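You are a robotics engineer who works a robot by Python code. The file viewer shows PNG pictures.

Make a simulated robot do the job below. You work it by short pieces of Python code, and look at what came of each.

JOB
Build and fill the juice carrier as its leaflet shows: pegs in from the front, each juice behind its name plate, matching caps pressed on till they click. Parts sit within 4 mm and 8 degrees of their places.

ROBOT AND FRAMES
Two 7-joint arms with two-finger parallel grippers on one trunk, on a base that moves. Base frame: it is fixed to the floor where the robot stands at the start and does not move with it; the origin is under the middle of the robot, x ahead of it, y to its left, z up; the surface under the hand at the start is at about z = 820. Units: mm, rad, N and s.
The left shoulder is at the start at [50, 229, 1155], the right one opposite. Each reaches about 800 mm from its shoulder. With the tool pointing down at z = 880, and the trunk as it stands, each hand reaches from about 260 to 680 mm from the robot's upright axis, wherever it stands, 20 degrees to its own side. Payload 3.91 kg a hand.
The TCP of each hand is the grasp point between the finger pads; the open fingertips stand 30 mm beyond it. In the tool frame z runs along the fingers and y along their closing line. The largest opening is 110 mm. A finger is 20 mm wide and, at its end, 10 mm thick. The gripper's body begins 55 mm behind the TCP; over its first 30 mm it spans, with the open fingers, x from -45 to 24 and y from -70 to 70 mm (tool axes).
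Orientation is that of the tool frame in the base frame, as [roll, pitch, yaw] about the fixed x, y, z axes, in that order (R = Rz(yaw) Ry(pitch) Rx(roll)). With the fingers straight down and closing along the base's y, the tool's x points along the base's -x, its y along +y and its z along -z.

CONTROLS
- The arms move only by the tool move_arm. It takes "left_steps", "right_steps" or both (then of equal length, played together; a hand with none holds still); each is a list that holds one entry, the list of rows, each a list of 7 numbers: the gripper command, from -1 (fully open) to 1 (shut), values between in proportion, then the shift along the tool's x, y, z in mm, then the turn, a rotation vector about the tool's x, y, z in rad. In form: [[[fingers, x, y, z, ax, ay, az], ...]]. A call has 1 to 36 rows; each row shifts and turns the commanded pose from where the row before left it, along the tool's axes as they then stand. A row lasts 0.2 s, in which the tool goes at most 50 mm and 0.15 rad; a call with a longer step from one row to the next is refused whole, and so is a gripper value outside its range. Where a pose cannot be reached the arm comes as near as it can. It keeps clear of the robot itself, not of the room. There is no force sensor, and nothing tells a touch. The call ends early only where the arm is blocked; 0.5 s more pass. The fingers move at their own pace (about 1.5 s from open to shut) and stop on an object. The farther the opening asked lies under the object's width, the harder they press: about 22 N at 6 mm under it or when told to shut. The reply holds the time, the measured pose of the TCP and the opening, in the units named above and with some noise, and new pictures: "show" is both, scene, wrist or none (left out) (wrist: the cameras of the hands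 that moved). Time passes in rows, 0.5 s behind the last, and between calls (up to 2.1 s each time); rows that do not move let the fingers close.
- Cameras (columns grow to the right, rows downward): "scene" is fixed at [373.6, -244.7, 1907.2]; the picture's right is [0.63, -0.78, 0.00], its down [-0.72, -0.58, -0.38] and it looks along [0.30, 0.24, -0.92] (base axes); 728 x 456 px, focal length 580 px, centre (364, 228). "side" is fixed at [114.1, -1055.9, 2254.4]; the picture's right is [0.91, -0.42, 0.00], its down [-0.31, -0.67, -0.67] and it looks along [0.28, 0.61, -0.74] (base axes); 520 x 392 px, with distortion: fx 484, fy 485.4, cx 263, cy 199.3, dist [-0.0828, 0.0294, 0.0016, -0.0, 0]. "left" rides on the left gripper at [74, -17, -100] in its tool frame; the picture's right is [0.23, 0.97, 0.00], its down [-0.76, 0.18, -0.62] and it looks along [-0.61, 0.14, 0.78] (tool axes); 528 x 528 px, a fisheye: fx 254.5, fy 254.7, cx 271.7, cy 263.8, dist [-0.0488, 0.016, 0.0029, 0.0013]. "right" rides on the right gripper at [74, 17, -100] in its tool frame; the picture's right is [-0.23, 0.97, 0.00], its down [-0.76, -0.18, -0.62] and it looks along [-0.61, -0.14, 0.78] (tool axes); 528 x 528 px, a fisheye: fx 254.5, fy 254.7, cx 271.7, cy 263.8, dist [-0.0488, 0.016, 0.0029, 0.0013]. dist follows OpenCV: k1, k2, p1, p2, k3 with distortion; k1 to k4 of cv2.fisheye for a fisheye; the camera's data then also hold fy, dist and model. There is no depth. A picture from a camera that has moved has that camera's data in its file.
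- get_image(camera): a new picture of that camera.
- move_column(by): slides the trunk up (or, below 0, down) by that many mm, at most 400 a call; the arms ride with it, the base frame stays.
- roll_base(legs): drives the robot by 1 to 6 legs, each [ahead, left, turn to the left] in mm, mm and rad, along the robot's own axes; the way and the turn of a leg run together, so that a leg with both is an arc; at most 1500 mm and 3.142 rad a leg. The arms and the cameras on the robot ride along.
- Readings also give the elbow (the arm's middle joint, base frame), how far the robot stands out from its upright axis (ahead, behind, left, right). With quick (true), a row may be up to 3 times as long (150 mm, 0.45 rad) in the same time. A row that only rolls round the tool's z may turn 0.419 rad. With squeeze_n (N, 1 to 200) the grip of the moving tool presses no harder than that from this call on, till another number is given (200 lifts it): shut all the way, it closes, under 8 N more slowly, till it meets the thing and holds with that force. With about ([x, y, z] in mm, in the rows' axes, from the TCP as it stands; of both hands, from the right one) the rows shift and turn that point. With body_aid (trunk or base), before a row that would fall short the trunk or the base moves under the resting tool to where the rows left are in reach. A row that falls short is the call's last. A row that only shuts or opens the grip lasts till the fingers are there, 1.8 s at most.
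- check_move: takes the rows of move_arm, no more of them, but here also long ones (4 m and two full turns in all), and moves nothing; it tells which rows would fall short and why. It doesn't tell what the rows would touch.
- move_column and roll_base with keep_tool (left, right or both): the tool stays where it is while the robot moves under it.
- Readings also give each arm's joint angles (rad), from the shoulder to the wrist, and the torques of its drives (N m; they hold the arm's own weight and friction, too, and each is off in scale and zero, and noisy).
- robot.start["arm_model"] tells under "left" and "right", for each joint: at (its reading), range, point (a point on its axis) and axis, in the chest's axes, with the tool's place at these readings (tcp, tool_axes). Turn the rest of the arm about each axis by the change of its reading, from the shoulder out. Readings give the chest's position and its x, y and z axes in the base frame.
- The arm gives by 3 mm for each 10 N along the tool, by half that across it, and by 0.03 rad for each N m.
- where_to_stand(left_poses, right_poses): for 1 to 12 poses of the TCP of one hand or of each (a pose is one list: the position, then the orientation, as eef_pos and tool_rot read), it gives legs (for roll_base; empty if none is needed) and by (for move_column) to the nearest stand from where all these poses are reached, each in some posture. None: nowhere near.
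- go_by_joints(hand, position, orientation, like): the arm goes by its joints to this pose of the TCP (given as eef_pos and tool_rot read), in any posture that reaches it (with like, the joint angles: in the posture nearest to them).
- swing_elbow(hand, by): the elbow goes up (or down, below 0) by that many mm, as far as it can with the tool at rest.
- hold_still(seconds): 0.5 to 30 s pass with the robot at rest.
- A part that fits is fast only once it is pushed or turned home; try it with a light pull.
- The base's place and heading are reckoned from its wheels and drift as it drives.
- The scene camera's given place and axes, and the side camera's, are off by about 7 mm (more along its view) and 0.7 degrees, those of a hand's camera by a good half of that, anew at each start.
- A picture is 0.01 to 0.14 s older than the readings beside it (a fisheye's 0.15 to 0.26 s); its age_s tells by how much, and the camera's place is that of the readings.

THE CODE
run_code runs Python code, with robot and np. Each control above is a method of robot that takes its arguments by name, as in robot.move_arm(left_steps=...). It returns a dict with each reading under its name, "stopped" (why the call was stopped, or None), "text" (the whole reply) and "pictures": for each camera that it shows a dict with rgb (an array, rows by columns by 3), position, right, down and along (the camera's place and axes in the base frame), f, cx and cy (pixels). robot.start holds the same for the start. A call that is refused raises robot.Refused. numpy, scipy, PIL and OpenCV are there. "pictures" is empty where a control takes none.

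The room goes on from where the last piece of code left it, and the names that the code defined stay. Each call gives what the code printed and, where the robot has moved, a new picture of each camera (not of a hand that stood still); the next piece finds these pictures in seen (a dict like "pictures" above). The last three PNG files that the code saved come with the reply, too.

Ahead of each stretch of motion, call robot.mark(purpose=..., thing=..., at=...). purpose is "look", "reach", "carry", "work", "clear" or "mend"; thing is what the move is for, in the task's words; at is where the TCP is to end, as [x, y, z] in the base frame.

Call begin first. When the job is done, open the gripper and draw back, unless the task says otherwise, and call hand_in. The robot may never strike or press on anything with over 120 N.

Request:
begin()

```text
The code runs in /workdir/runs/start0.
clock: 0.0
left_eef_pos: [308.6, 170.2, 1112.3]
left_tool_rot: [-3.141, 0.002, -3.141]
left_gripper_width: 110.1
left_joint angles: [1.784, 0.862, -1.23, 2.236, -1.136, 1.866, -1.677]
left_joint torques: [9.27, -1.11, 4.79, -3.25, -0.02, -0.04, -0.02]
left_elbow: [260.6, 451.4, 1206.5]
right_eef_pos: [403.7, -104.0, 1088.2]
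right_tool_rot: [3.14, -0.001, -3.141]
right_gripper_width: 110.1
right_joint angles: [1.777, 0.583, -1.415, 1.869, -1.321, 1.772, -1.815]
right_joint torques: [13.7, -0.67, 5.47, -1.32, 0.21, 0.0, 0.0]
right_elbow: [315.0, -382.1, 1215.3]
trunk travel left (down, up): [-375.0, 128.0]
robot x, y, heading: [-0.0, 3.1, 0.008]
stands out: [448.0, 295.0, 518.0, 444.0]
chest position: [0.6, 0.2, 1155.9]
chest axes: [[1.0, 0.0, 0.0], [0.0, 1.0, 0.0], [0.0, 0.0, 1.0]]
at 0 s; pictures: scene, right, left, side
```

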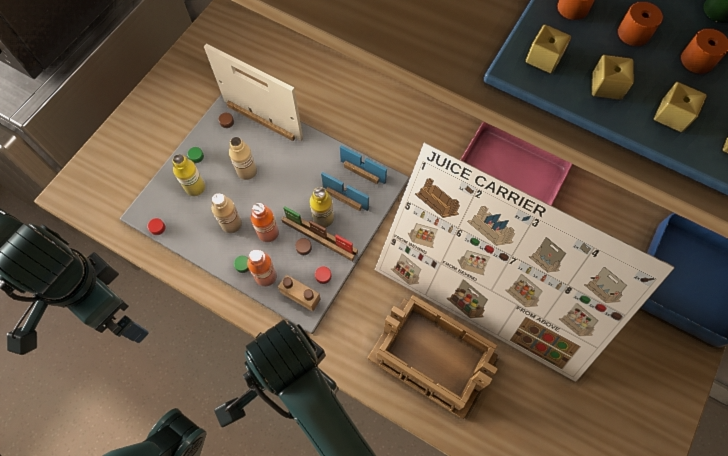

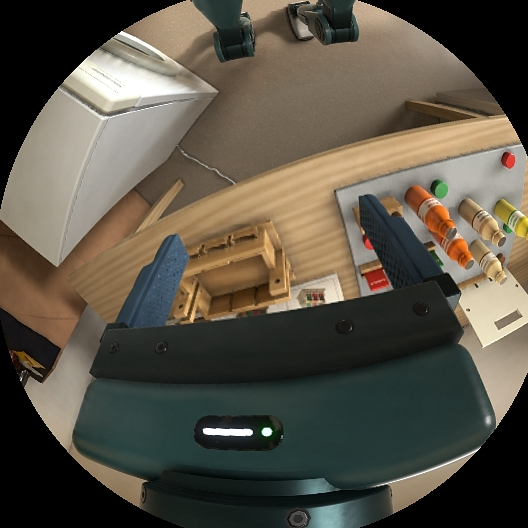

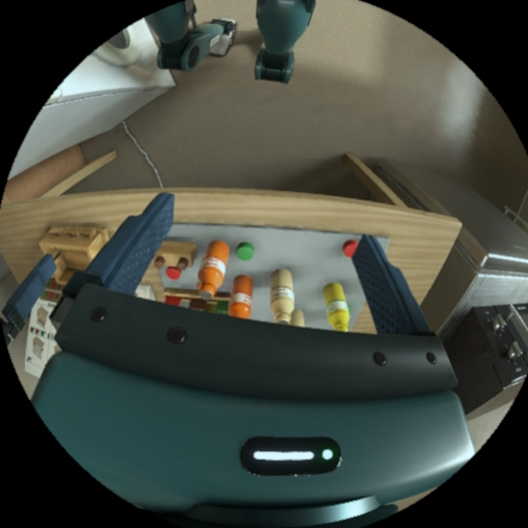

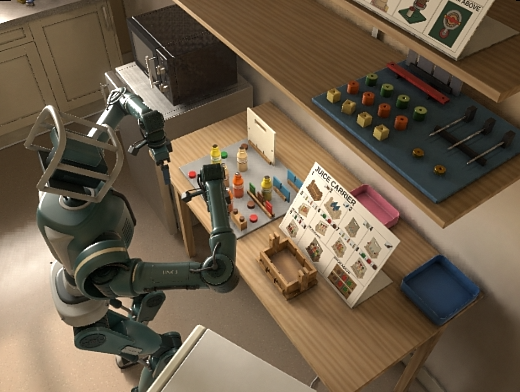

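```python
import cv2, os
from PIL import Image
print(robot.start.keys())
for k,v in robot.start['pictures'].items():
    print(k, {kk:(vv if kk!='rgb' else vv.shape) for kk,vv in v.items()})
print(robot.start['arm_model'])
def crop(rgb, box, s, name):
    x0,y0,x1,y1=box
    im=Image.fromarray(rgb).crop(box).resize((int((x1-x0)*s),int((y1-y0)*s)),Image.LANCZOS)
    im.save(name)
P=robot.start['pictures']
crop(P['scene']['rgb'],(360,130,690,430),4,'a.png')
crop(P['scene']['rgb'],(110,30,420,340),4,'b.png')
```

```text
dict_keys(['stopped', 'text', 'clock', 'left_eef_pos', 'left_tool_rot', 'left_gripper_width', 'left_joint angles', 'left_joint torques', 'left_elbow', 'right_eef_pos', 'right_tool_rot', 'right_gripper_width', 'right_joint angles', 'right_joint torques', 'right_elbow', 'trunk travel left (down, up)', 'robot x, y, heading', 'stands out', 'chest position', 'chest axes', 'pictures', 'arm_model'])
scene {'position': array([ 373.6, -244.7, 1907.2]), 'right': array([ 0.6286, -0.7777,  0.    ]), 'down': array([-0.7191, -0.5812, -0.381 ]), 'along': array([ 0.2963,  0.2395, -0.9246]), 'f': 580.0, 'cx': 364.0, 'cy': 228.0, 'age_s': 0.045, 'rgb': (456, 728, 3)}
right {'position': array([ 329.4,  -85.5, 1188.4]), 'right': array([2.277e-01, 9.738e-01, 3.000e-04]), 'down': array([ 0.7617, -0.1783,  0.623 ]), 'along': array([ 0.6067, -0.1416, -0.7823]), 'f': 254.5, 'cx': 271.7, 'cy': 263.8, 'fy': 254.7, 'dist': array([-0.0488,  0.016 ,  0.0029,  0.0013]), 'model': 'fisheye', 'age_s': 0.172, 'rgb': (528, 528, 3)}
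left {'position': array([ 235.1,  154.5, 1212.9]), 'right': array([-0.2294,  0.9734, -0.001 ]), 'down': array([0.7607, 0.18  , 0.6237]), 'along': array([ 0.6072,  0.1423, -0.7817]), 'f': 254.5, 'cx': 271.7, 'cy': 263.8, 'fy': 254.7, 'dist': array([-0.0488,  0.016 ,  0.0029,  0.0013]), 'model': 'fisheye', 'age_s': 0.209, 'rgb': (528, 528, 3)}
side {'position': array([  114.1, -1055.9,  2254.4]), 'right': array([ 0.9079, -0.4192,  0.    ]), 'down': array([-0.3094, -0.6701, -0.6747]), 'along': array([ 0.2828,  0.6125, -0.7381]), 'f': 484.0, 'cx': 263.0, 'cy': 199.3, 'fy': 485.4, 'dist': array([-0.0828,  0.0294,  0.0016, -0.    ,  0.    ]), 'model': 'radial', 'age_s': 0.031, 'rgb': (392, 520, 3)}
{'left': {'at': [1.78355, 0.86307, -1.23011, 2.23612, -1.13621, 1.86523, -1.67744], 'range': [[-1.15192, 2.96706], [-0.40143, 2.56563], [-2.56563, 2.56563], [0.03491, 2.51327], [-2.86234, 2.86234], [-2.00713, 2.00713], [-3.00197, 3.00197]], 'point': [[50.0, 164.6, 0.0], [50.0, 229.0, 0.0], [109.1, 299.7, 12.8], [259.6, 452.3, 52.1], [287.2, 365.4, 88.1], [308.2, 171.3, 147.5], [308.2, 171.3, 92.5]], 'axis': [[0.0, -1.0, 0.0], [-0.2112, 0.0, 0.9775], [-0.6355, -0.7598, -0.1373], [0.4471, -0.2172, -0.8677], [-0.1029, 0.9511, -0.2911], [0.9942, 0.1076, 0.0002], [-0.0003, 0.0009, 1.0]], 'slides': [False, False, False, False, False, False, False], 'tcp': [308.3, 171.2, -42.5], 'tool_axes': [[-1.0, -0.0012, -0.0003], [-0.0012, 1.0, -0.0009], [0.0003, -0.0009, -1.0]]}, 'right': {'at': [1.77709, 0.58277, -1.41599, 1.86942, -1.32139, 1.77186, -1.81549], 'range': [[-1.15192, 2.96706], [-0.40143, 2.56563], [-2.56563, 2.56563], [0.03491, 2.51327], [-2.86234, 2.86234], [-2.00713, 2.00713], [-3.00197, 3.00197]], 'point': [[50.0, -164.6, 0.0], [50.0, -229.0, 0.0], [126.0, -280.2, 15.9], [313.4, -383.1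, 58.3], [354.8, -297.5, 82.3], [403.3, -103.6, 123.2], [403.3, -103.6, 68.2]], 'axis': [[0.0, -1.0, 0.0], [0.2048, 0.0, -0.9788], [0.8173, -0.5503, 0.171], [-0.2854, -0.1288, 0.9497], [0.238, 0.9504, 0.2004], [-0.9701, 0.2427, 0.0012], [-0.001, 0.0009, -1.0]], 'slides': [False, False, False, False, False, False, False], 'tcp': [403.1, -103.5, -66.8], 'tool_axes': [[-1.0, 0.0004, 0.001], [0.0004, 1.0, 0.0009], [-0.001, 0.0009, -1.0]]}}
at 0 s; pictures: a.png, b.png
```

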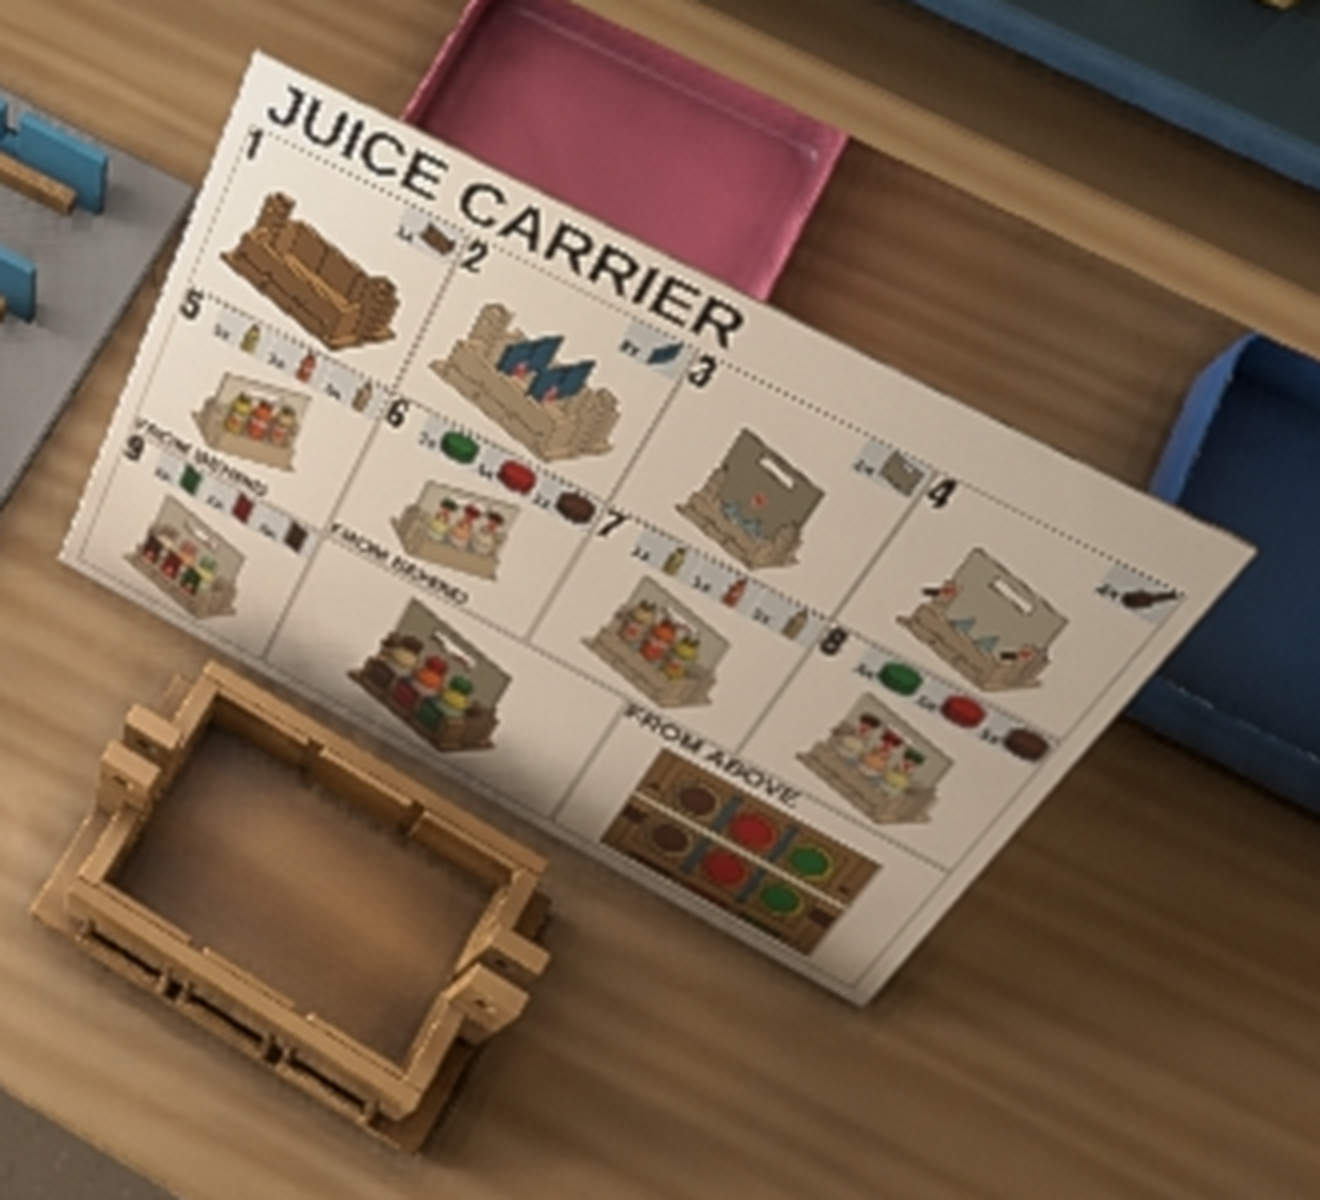

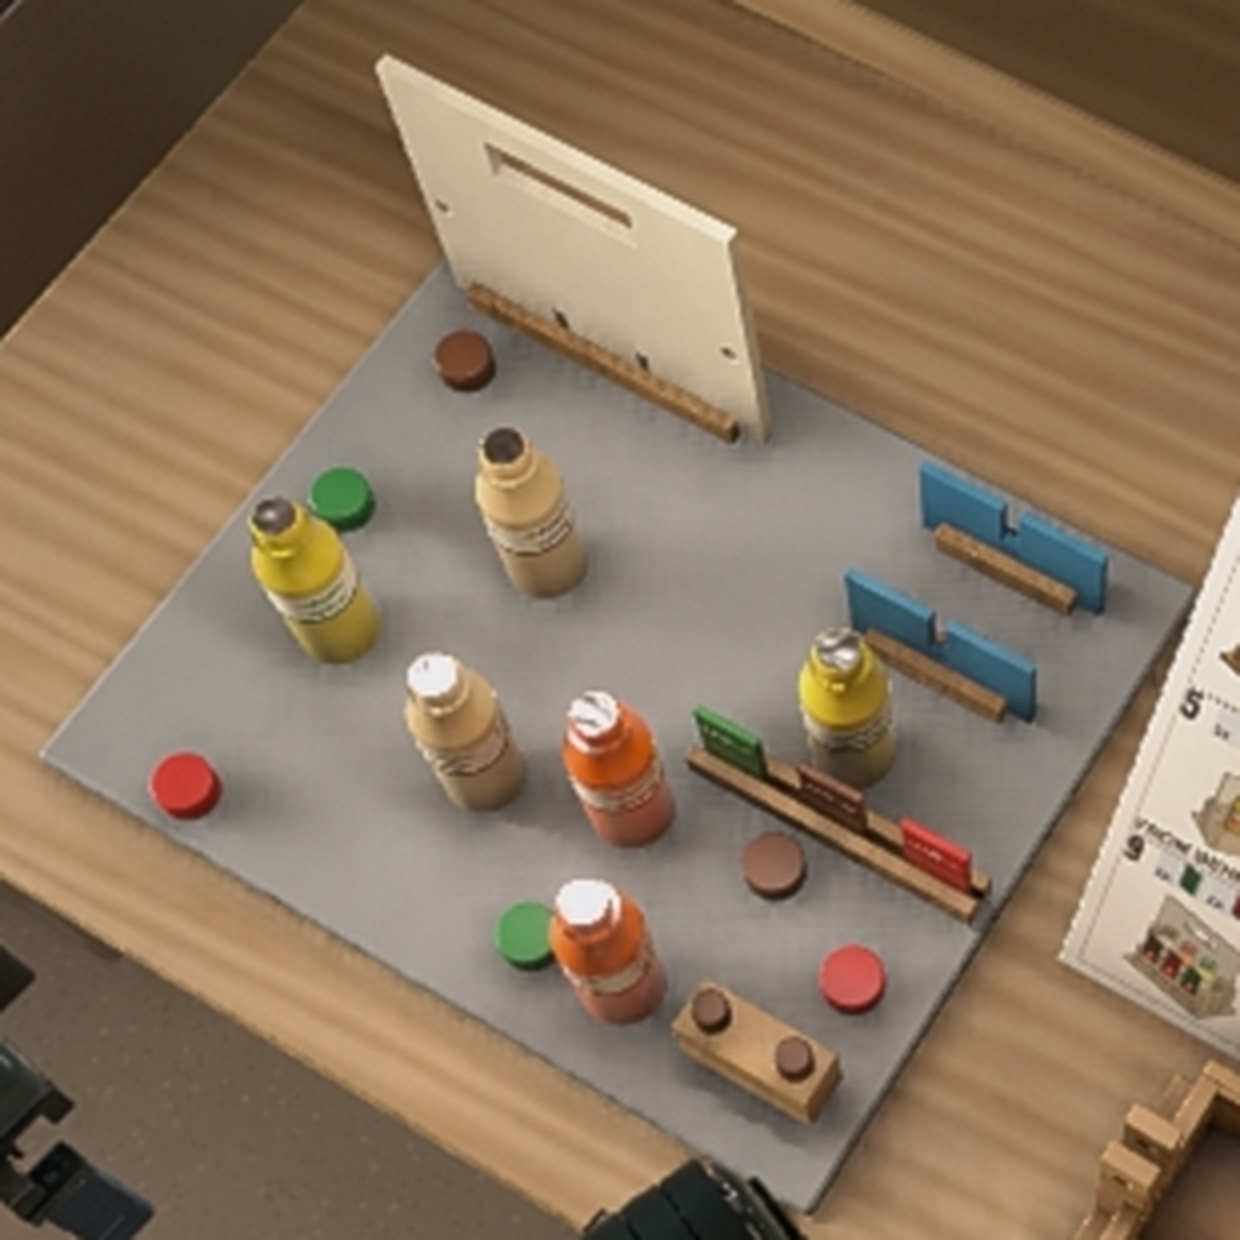

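```python
def grab(cam,n=8):
    acc=None
    for i in range(n):
        r=robot.get_image(camera=cam)
        p=r['pictures'][cam]
        acc=p['rgb'].astype(float) if acc is None else acc+p['rgb']
    p=dict(p); p['rgb']=np.clip(acc/n+0.5,0,255).astype(np.uint8); p['f64']=acc/n
    return p,r
S0,r=grab('scene',12)
print(r['text'])
D0,r=grab('side',12)
R0,r=grab('right',6)
L0,r=grab('left',6)
print(r['clock'] if 'clock' in r else r.keys())
src=np.float32([[424.3,142.5],[674.3,267.5],[576,381.3],[375,269]])
W,H=1600,1100
M=cv2.getPerspectiveTransform(src,np.float32([[0,0],[W,0],[W,H],[0,H]]))
Image.fromarray(cv2.warpPerspective(S0['rgb'],M,(W,H),flags=cv2.INTER_LANCZOS4)).save('a.png')
crop(D0['rgb'],(170,90,420,320),6,'b.png')
```

```text
taken
dict_keys(['stopped', 'text', 'taken', 'pictures'])
at 0 s; pictures: a.png, b.png
```

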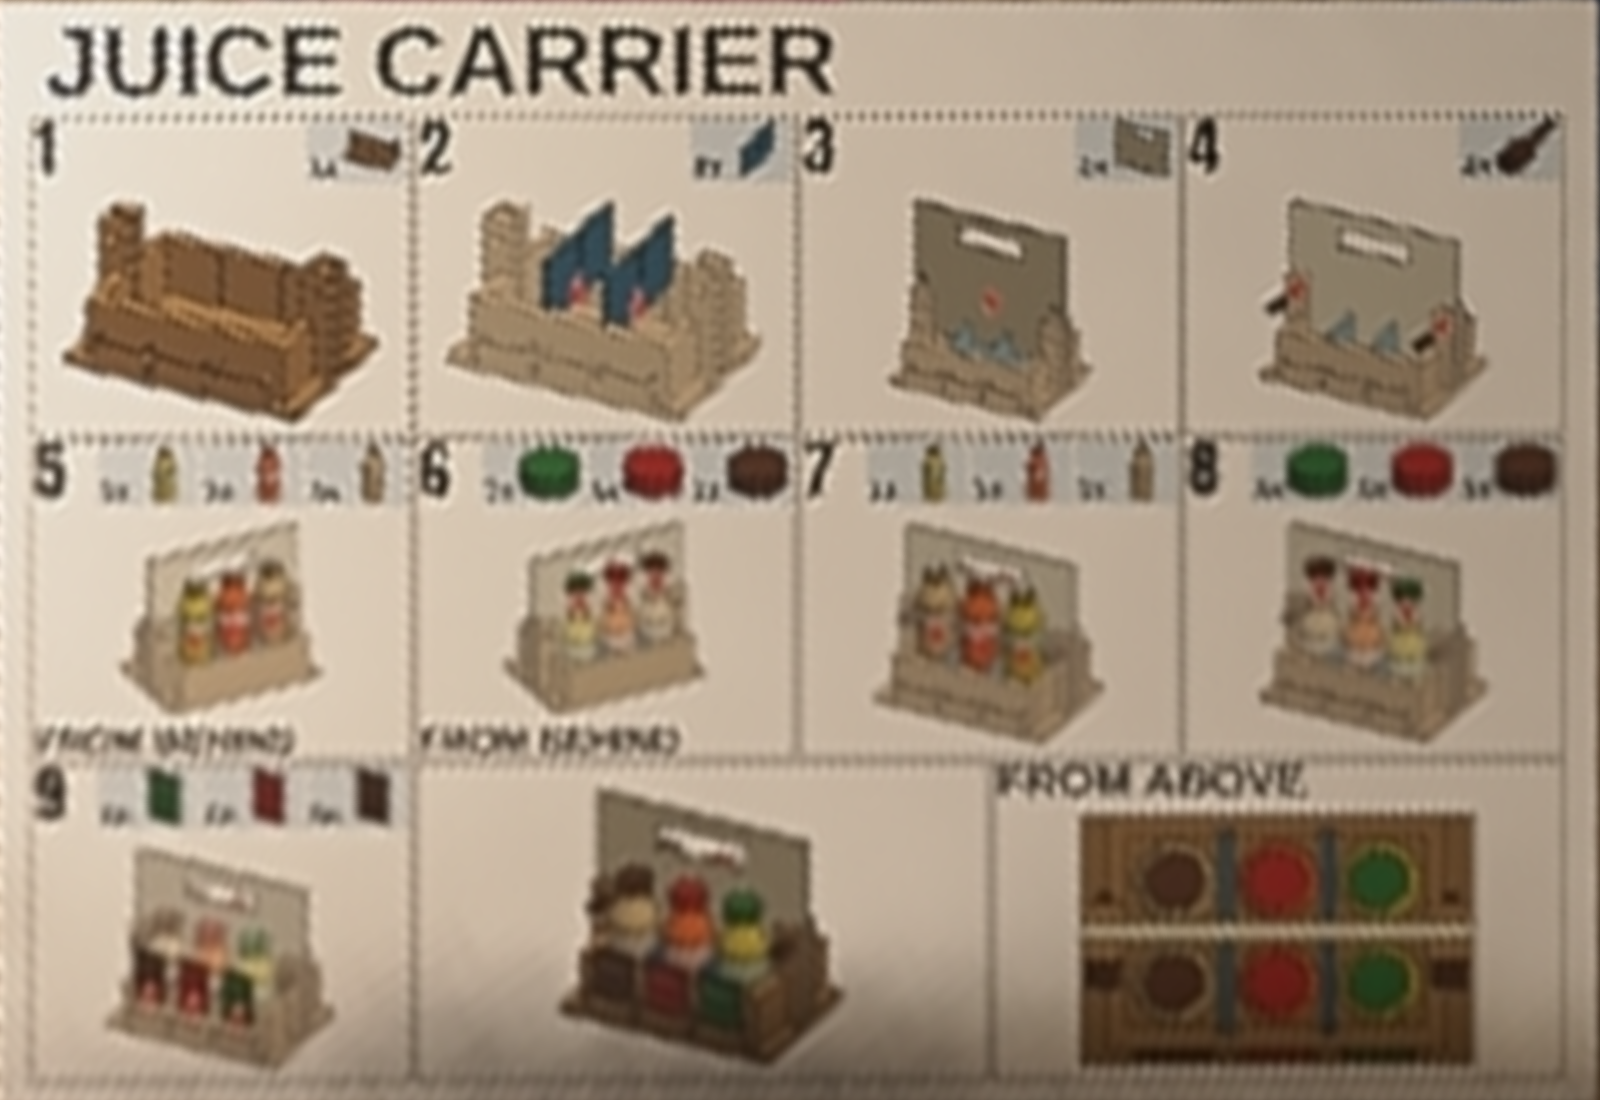

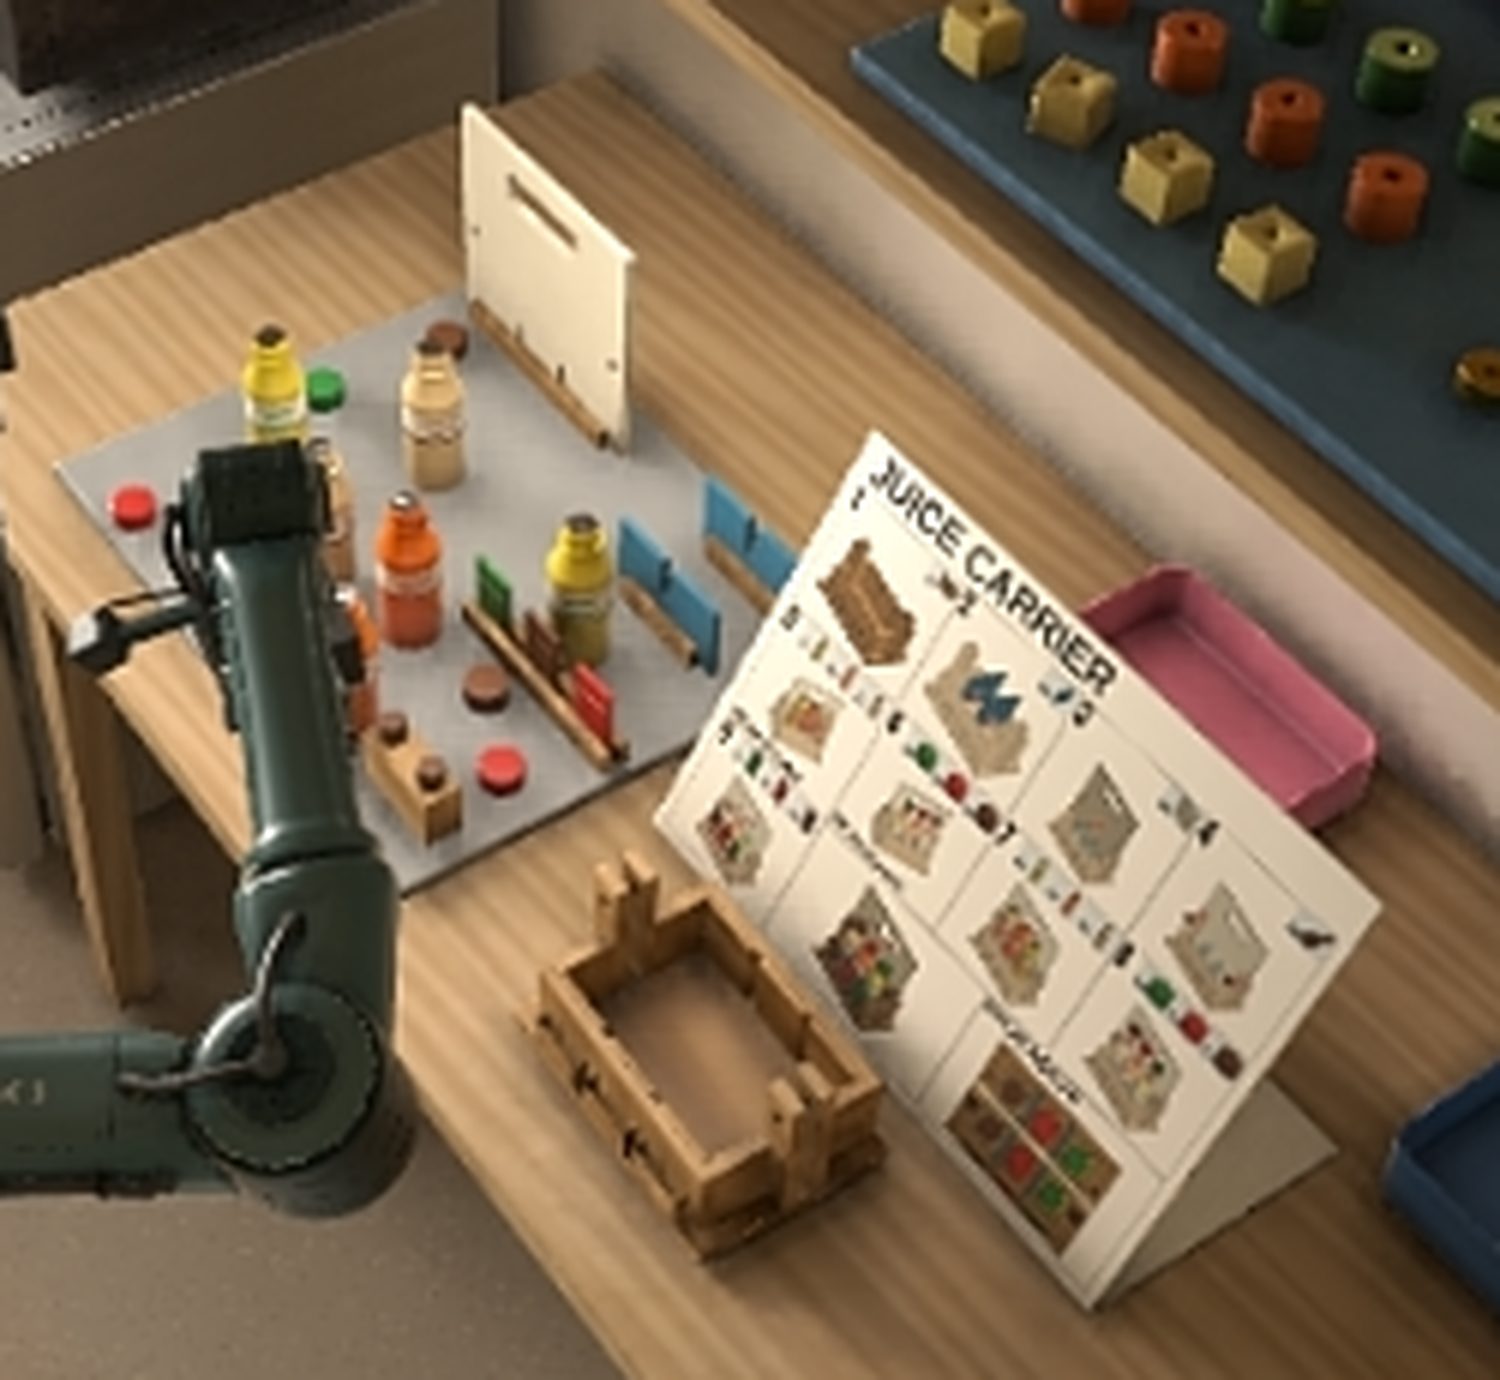

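```python
from scipy.spatial.transform import Rotation as Rot
from scipy.optimize import least_squares
np.set_printoptions(precision=2,suppress=True,linewidth=160)
def camR(c):
    R=np.array([c['right'],c['down'],c['along']],float)
    u,s,vt=np.linalg.svd(R); return u@vt
def proj(c,X):
    X=np.asarray(X,float); sh=X.shape
    Y=(X.reshape(-1,3)-c['position'])@camR(c).T
    m=c.get('model'); fy=c.get('fy',c['f'])
    if m=='fisheye':
        r=np.hypot(Y[:,0],Y[:,1]); th=np.arctan2(r,Y[:,2]); k=c['dist']
        td=th*(1+k[0]*th**2+k[1]*th**4+k[2]*th**6+k[3]*th**8)
        s=td/np.maximum(r,1e-9); x=Y[:,0]*s; y=Y[:,1]*s
    else:
        x=Y[:,0]/Y[:,2]; y=Y[:,1]/Y[:,2]
        if m=='radial':
            k1,k2,p1,p2,k3=c['dist']; r2=x*x+y*y; g=1+k1*r2+k2*r2**2+k3*r2**3
            x,y=x*g+2*p1*x*y+p2*(r2+2*x*x), y*g+p1*(r2+2*y*y)+2*p2*x*y
    return np.stack([c['f']*x+c['cx'],fy*y+c['cy']],1).reshape(sh[:-1]+(2,))
def ray(c,uv):
    u,v=uv; fy=c.get('fy',c['f']); x=(u-c['cx'])/c['f']; y=(v-c['cy'])/fy; m=c.get('model')
    if m=='fisheye':
        td=np.hypot(x,y); th=td; k=c['dist']
        for i in range(30): th=td/(1+k[0]*th**2+k[1]*th**4+k[2]*th**6+k[3]*th**8)
        d=np.array([x/max(td,1e-9)*np.sin(th),y/max(td,1e-9)*np.sin(th),np.cos(th)])
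    else:
        if m=='radial':
            k1,k2,p1,p2,k3=c['dist']; x0,y0=x,y
            for i in range(30):
                r2=x*x+y*y; g=1+k1*r2+k2*r2**2+k3*r2**3
                x,y=(x0-2*p1*x*y-p2*(r2+2*x*x))/g,(y0-p1*(r2+2*y*y)-2*p2*x*y)/g
        d=np.array([x,y,1.0])
    d=camR(c).T@d; return d/np.linalg.norm(d)
def onz(c,uv,z):
    d=ray(c,uv); return c['position']+d*(z-c['position'][2])/d[2]
def onplane(c,uv,p,n):
    d=ray(c,uv); n=np.array(n,float); return c['position']+d*((np.array(p)-c['position'])@n)/(d@n)
def tri(*obs):
    A=np.zeros((3,3)); b=np.zeros(3)
    for c,uv in obs:
        d=ray(c,uv); Q=np.eye(3)-np.outer(d,d); A+=Q; b+=Q@c['position']
    X=np.linalg.solve(A,b)
    return X,[np.round(proj(c,X)-np.array(uv),1).tolist() for c,uv in obs]
def ortho(c,z,xr,yr,s=3,name=None,grid=50):
    # picture: up = +x, left = +y
    xs=np.arange(xr[1],xr[0],-1/s); ys=np.arange(yr[1],yr[0],-1/s)
    X,Y=np.meshgrid(xs,ys,indexing='ij')
    uv=proj(c,np.stack([X,Y,np.full_like(X,z)],-1)).astype(np.float32)
    im=cv2.remap(c['rgb'],uv[...,0],uv[...,1],cv2.INTER_CUBIC)
    im=np.ascontiguousarray(im)
    if grid:
        for x in np.arange(np.ceil(xr[0]/grid)*grid,xr[1],grid):
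            r=int(round((xr[1]-x)*s)); cv2.line(im,(0,r),(12,r),(0,255,255),1); cv2.putText(im,'%d'%x,(14,r+4),0,0.45,(0,255,255),1)
            for y in np.arange(np.ceil(yr[0]/grid)*grid,yr[1],grid):
                cc=int(round((yr[1]-y)*s)); cv2.drawMarker(im,(cc,r),(0,255,255),cv2.MARKER_CROSS,7,1)
        for y in np.arange(np.ceil(yr[0]/grid)*grid,yr[1],grid):
            cc=int(round((yr[1]-y)*s)); cv2.putText(im,'%d'%y,(cc-14,14),0,0.45,(0,255,255),1)
    if name: Image.fromarray(im).save(name)
    return im
ortho(S0,820,(300,950),(-500,450),1.6,'a.png')
ortho(D0,820,(300,950),(-500,450),1.6,'b.png')
# a few triangulations
def sb(x,y): return (110+x/4-0.5,30+y/4-0.5)
def sa(x,y): return (360+x/4-0.5,130+y/4-0.5)
def db(x,y): return (170+x/6-0.5,90+y/6-0.5)
for n,a,b in [('board TL',sb(381,62),db(468,106)),('board TR',sb(733,234),db(631,258)),('mat FL',sb(42,752),db(54,466)),('red cap',sb(185,782),db(132,502)),('redcap2',sb(853,976),db(503,765)),('peg2',sb(794,1056),db(431,769)),('yel top',sb(274,517),db(270,334)),('yel2 top',sb(838,649),db(582,522)),('leaf TL',sa(257,50),db(874,430)),('leaf TR',sa(1257,550),db(1384,907)),('leaf BR',sa(864,1005),db(1094,1310)),('leaf BL',sa(59,556),db(652,820)),('crate FR base',sa(414,1150),db(706,1257))]:
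    print(n,*tri((S0,a),(D0,b)))
```

```text
board TL [ 737.78  430.08 1053.78] [[-2.9, 2.8], [1.6, -0.7]]
board TR [ 771.16  244.92 1048.51] [[-2.5, 2.9], [1.5, -0.8]]
mat FL [417.46 432.5  837.21] [[-4.6, 1.8], [2.2, 0.2]]
red cap [449.36 348.61 864.1 ] [[-4.3, 2.0], [2.2, 0.0]]
redcap2 [580.56  27.86 867.67] [[-2.4, 1.9], [1.5, -0.4]]
peg2 [527.83  14.96 903.45] [[-2.8, 2.0], [1.6, -0.3]]
yel top [557.2  347.52 977.88] [[-3.7, 2.1], [1.9, -0.2]]
yel2 top [669.47 102.75 977.71] [[-2.4, 2.2], [1.5, -0.5]]
leaf TL [ 796.    -20.06 1112.02] [[-2.1, 2.7], [1.3, -0.8]]
leaf TR [ 862.79 -425.77 1104.39] [[-1.6, 1.8], [0.9, -0.7]]
leaf BR [ 718.76 -448.06  847.62] [[-0.9, 0.9], [0.6, -0.3]]
leaf BL [653.09 -38.03 850.4 ] [[-2.4, 2.1], [1.6, -0.5]]
crate FR base [ 542.1  -327.67  845.39] [[-1.3, 1.1], [0.8, -0.2]]
at 0 s; pictures: a.png, b.png
```

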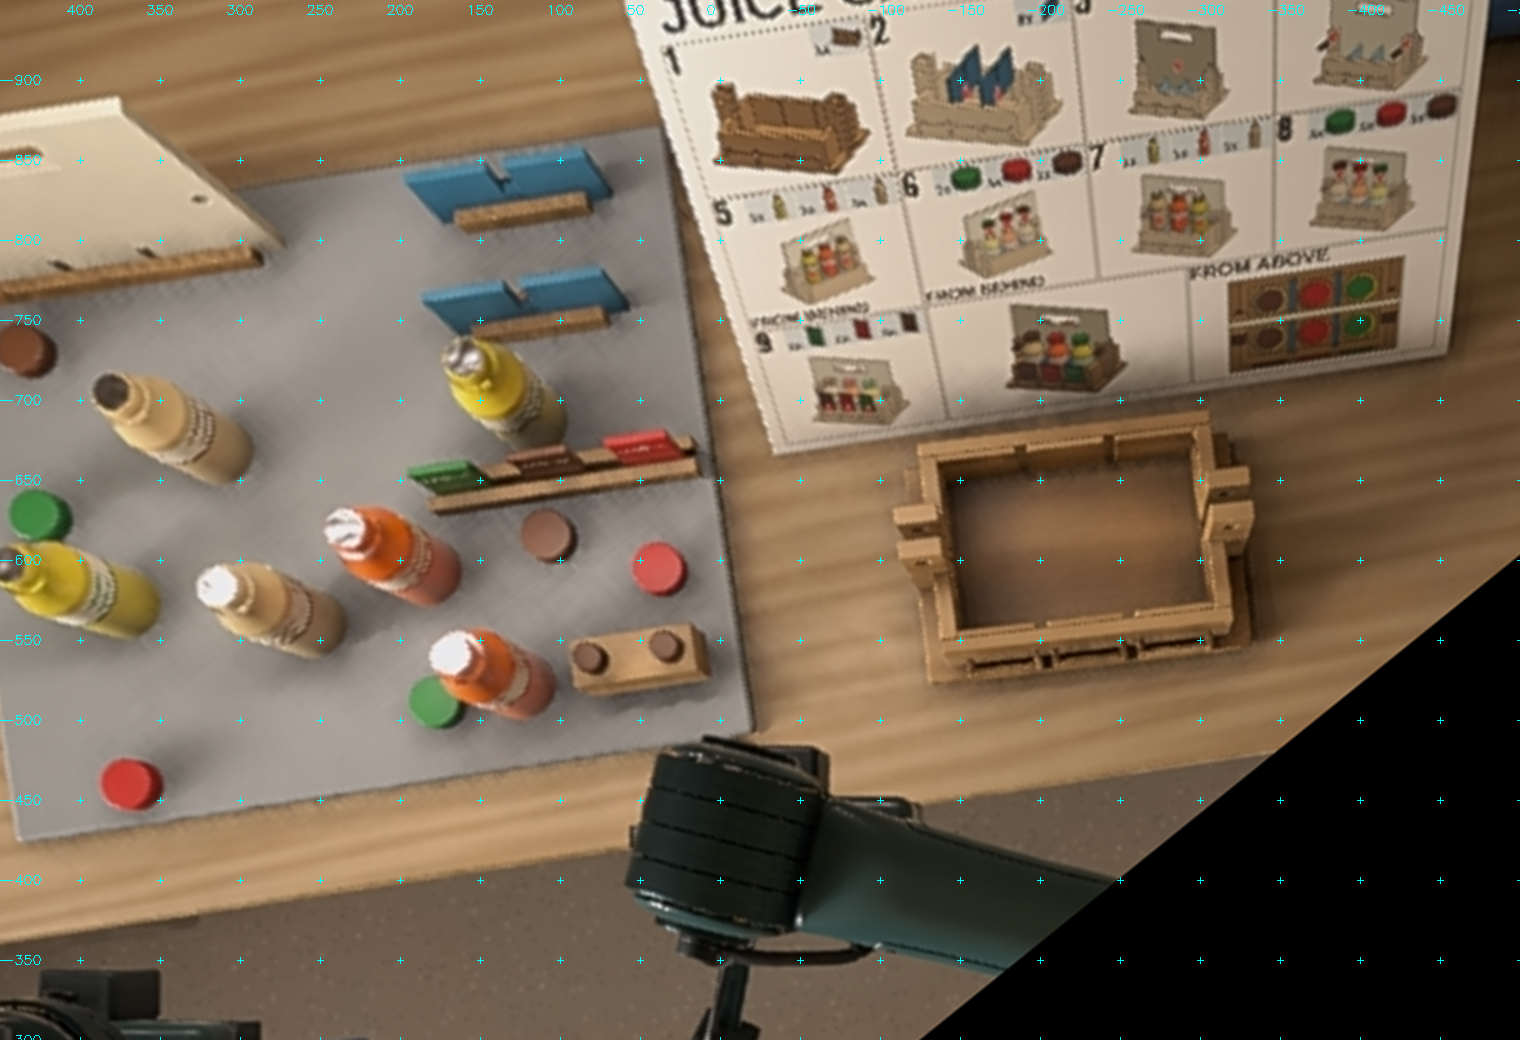

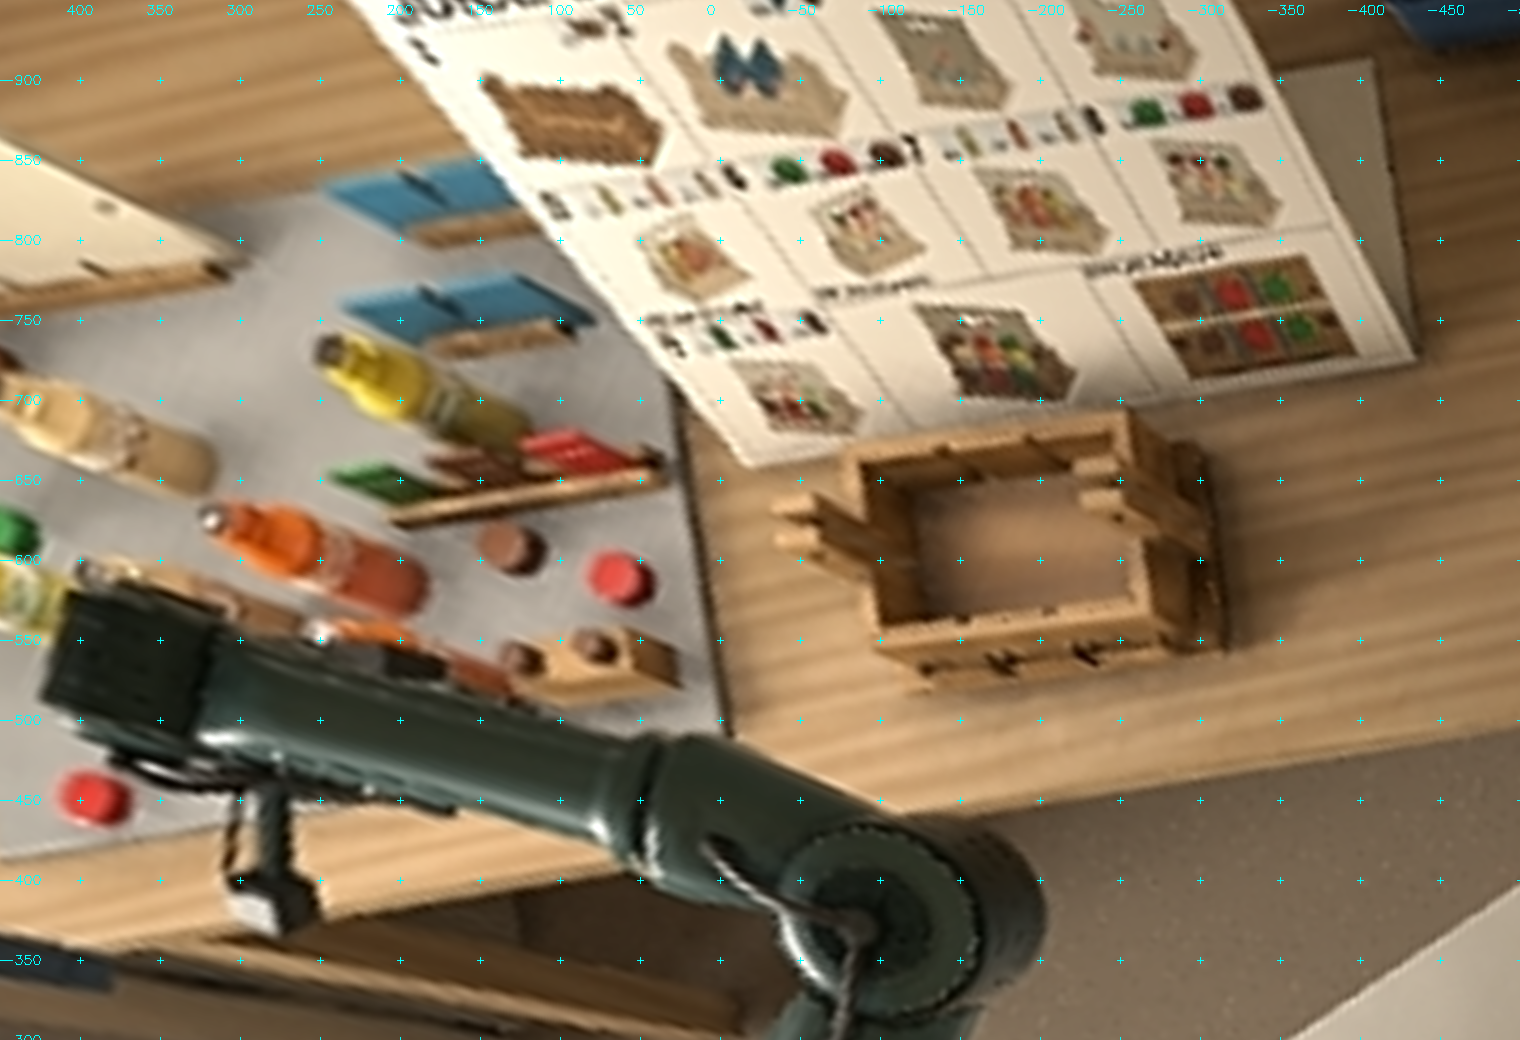

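```python
for i in range(4):
    p=robot.get_image(camera='right')['pictures']['right']; print(p['position'],np.round(p['right'],4).tolist(),np.round(p['along'],4).tolist(),p['age_s'])
crop(R0['rgb'],(100,120,528,360),3.6,'a.png')
crop(L0['rgb'],(0,160,428,380),3.6,'b.png')
crop(D0['rgb'],(0,80,260,392),4,'c.png')
def pose(x,y,z,yaw): return [x,y,z,np.pi,0,np.pi+yaw]
ty=0.148
ps=[pose(770,350,1020,ty+np.pi/2),pose(820,125,890,ty+np.pi/2),pose(600,-228,1050,ty+np.pi/2),pose(630,-270,960,ty),pose(450,360,860,ty),pose(720,420,860,ty)]
for kw in [dict(right_poses=ps),dict(left_poses=ps)]:
    try: print(robot.where_to_stand(**kw))
    except Exception as e: print('ERR',e)
```

```text
[ 329.4  -85.5 1188.4] [0.2277, 0.9738, 0.0003] [0.6067, -0.1416, -0.7823] 0.172
[ 329.4  -85.5 1188.4] [0.2277, 0.9738, 0.0003] [0.6067, -0.1416, -0.7823] 0.172
[ 329.4  -85.5 1188.4] [0.2277, 0.9738, 0.0003] [0.6067, -0.1416, -0.7823] 0.172
[ 329.4  -85.5 1188.4] [0.2277, 0.9738, 0.0003] [0.6067, -0.1416, -0.7823] 0.172
{'stopped': None, 'text': 'legs: [[150.0, 150.0, 0.0], [0.0, 0.0, 1.047]]\nby: 0.0', 'legs': [[150.0, 150.0, 0.0], [0.0, 0.0, 1.047]], 'by': 0.0, 'pictures': {}}
{'stopped': None, 'text': 'legs: [[150.0, 75.0, 0.0], [0.0, 0.0, -1.047]]\nby: 0.0', 'legs': [[150.0, 75.0, 0.0], [0.0, 0.0, -1.047]], 'by': 0.0, 'pictures': {}}
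at 0 s; pictures: scene, side, a.png, b.png, c.png
```

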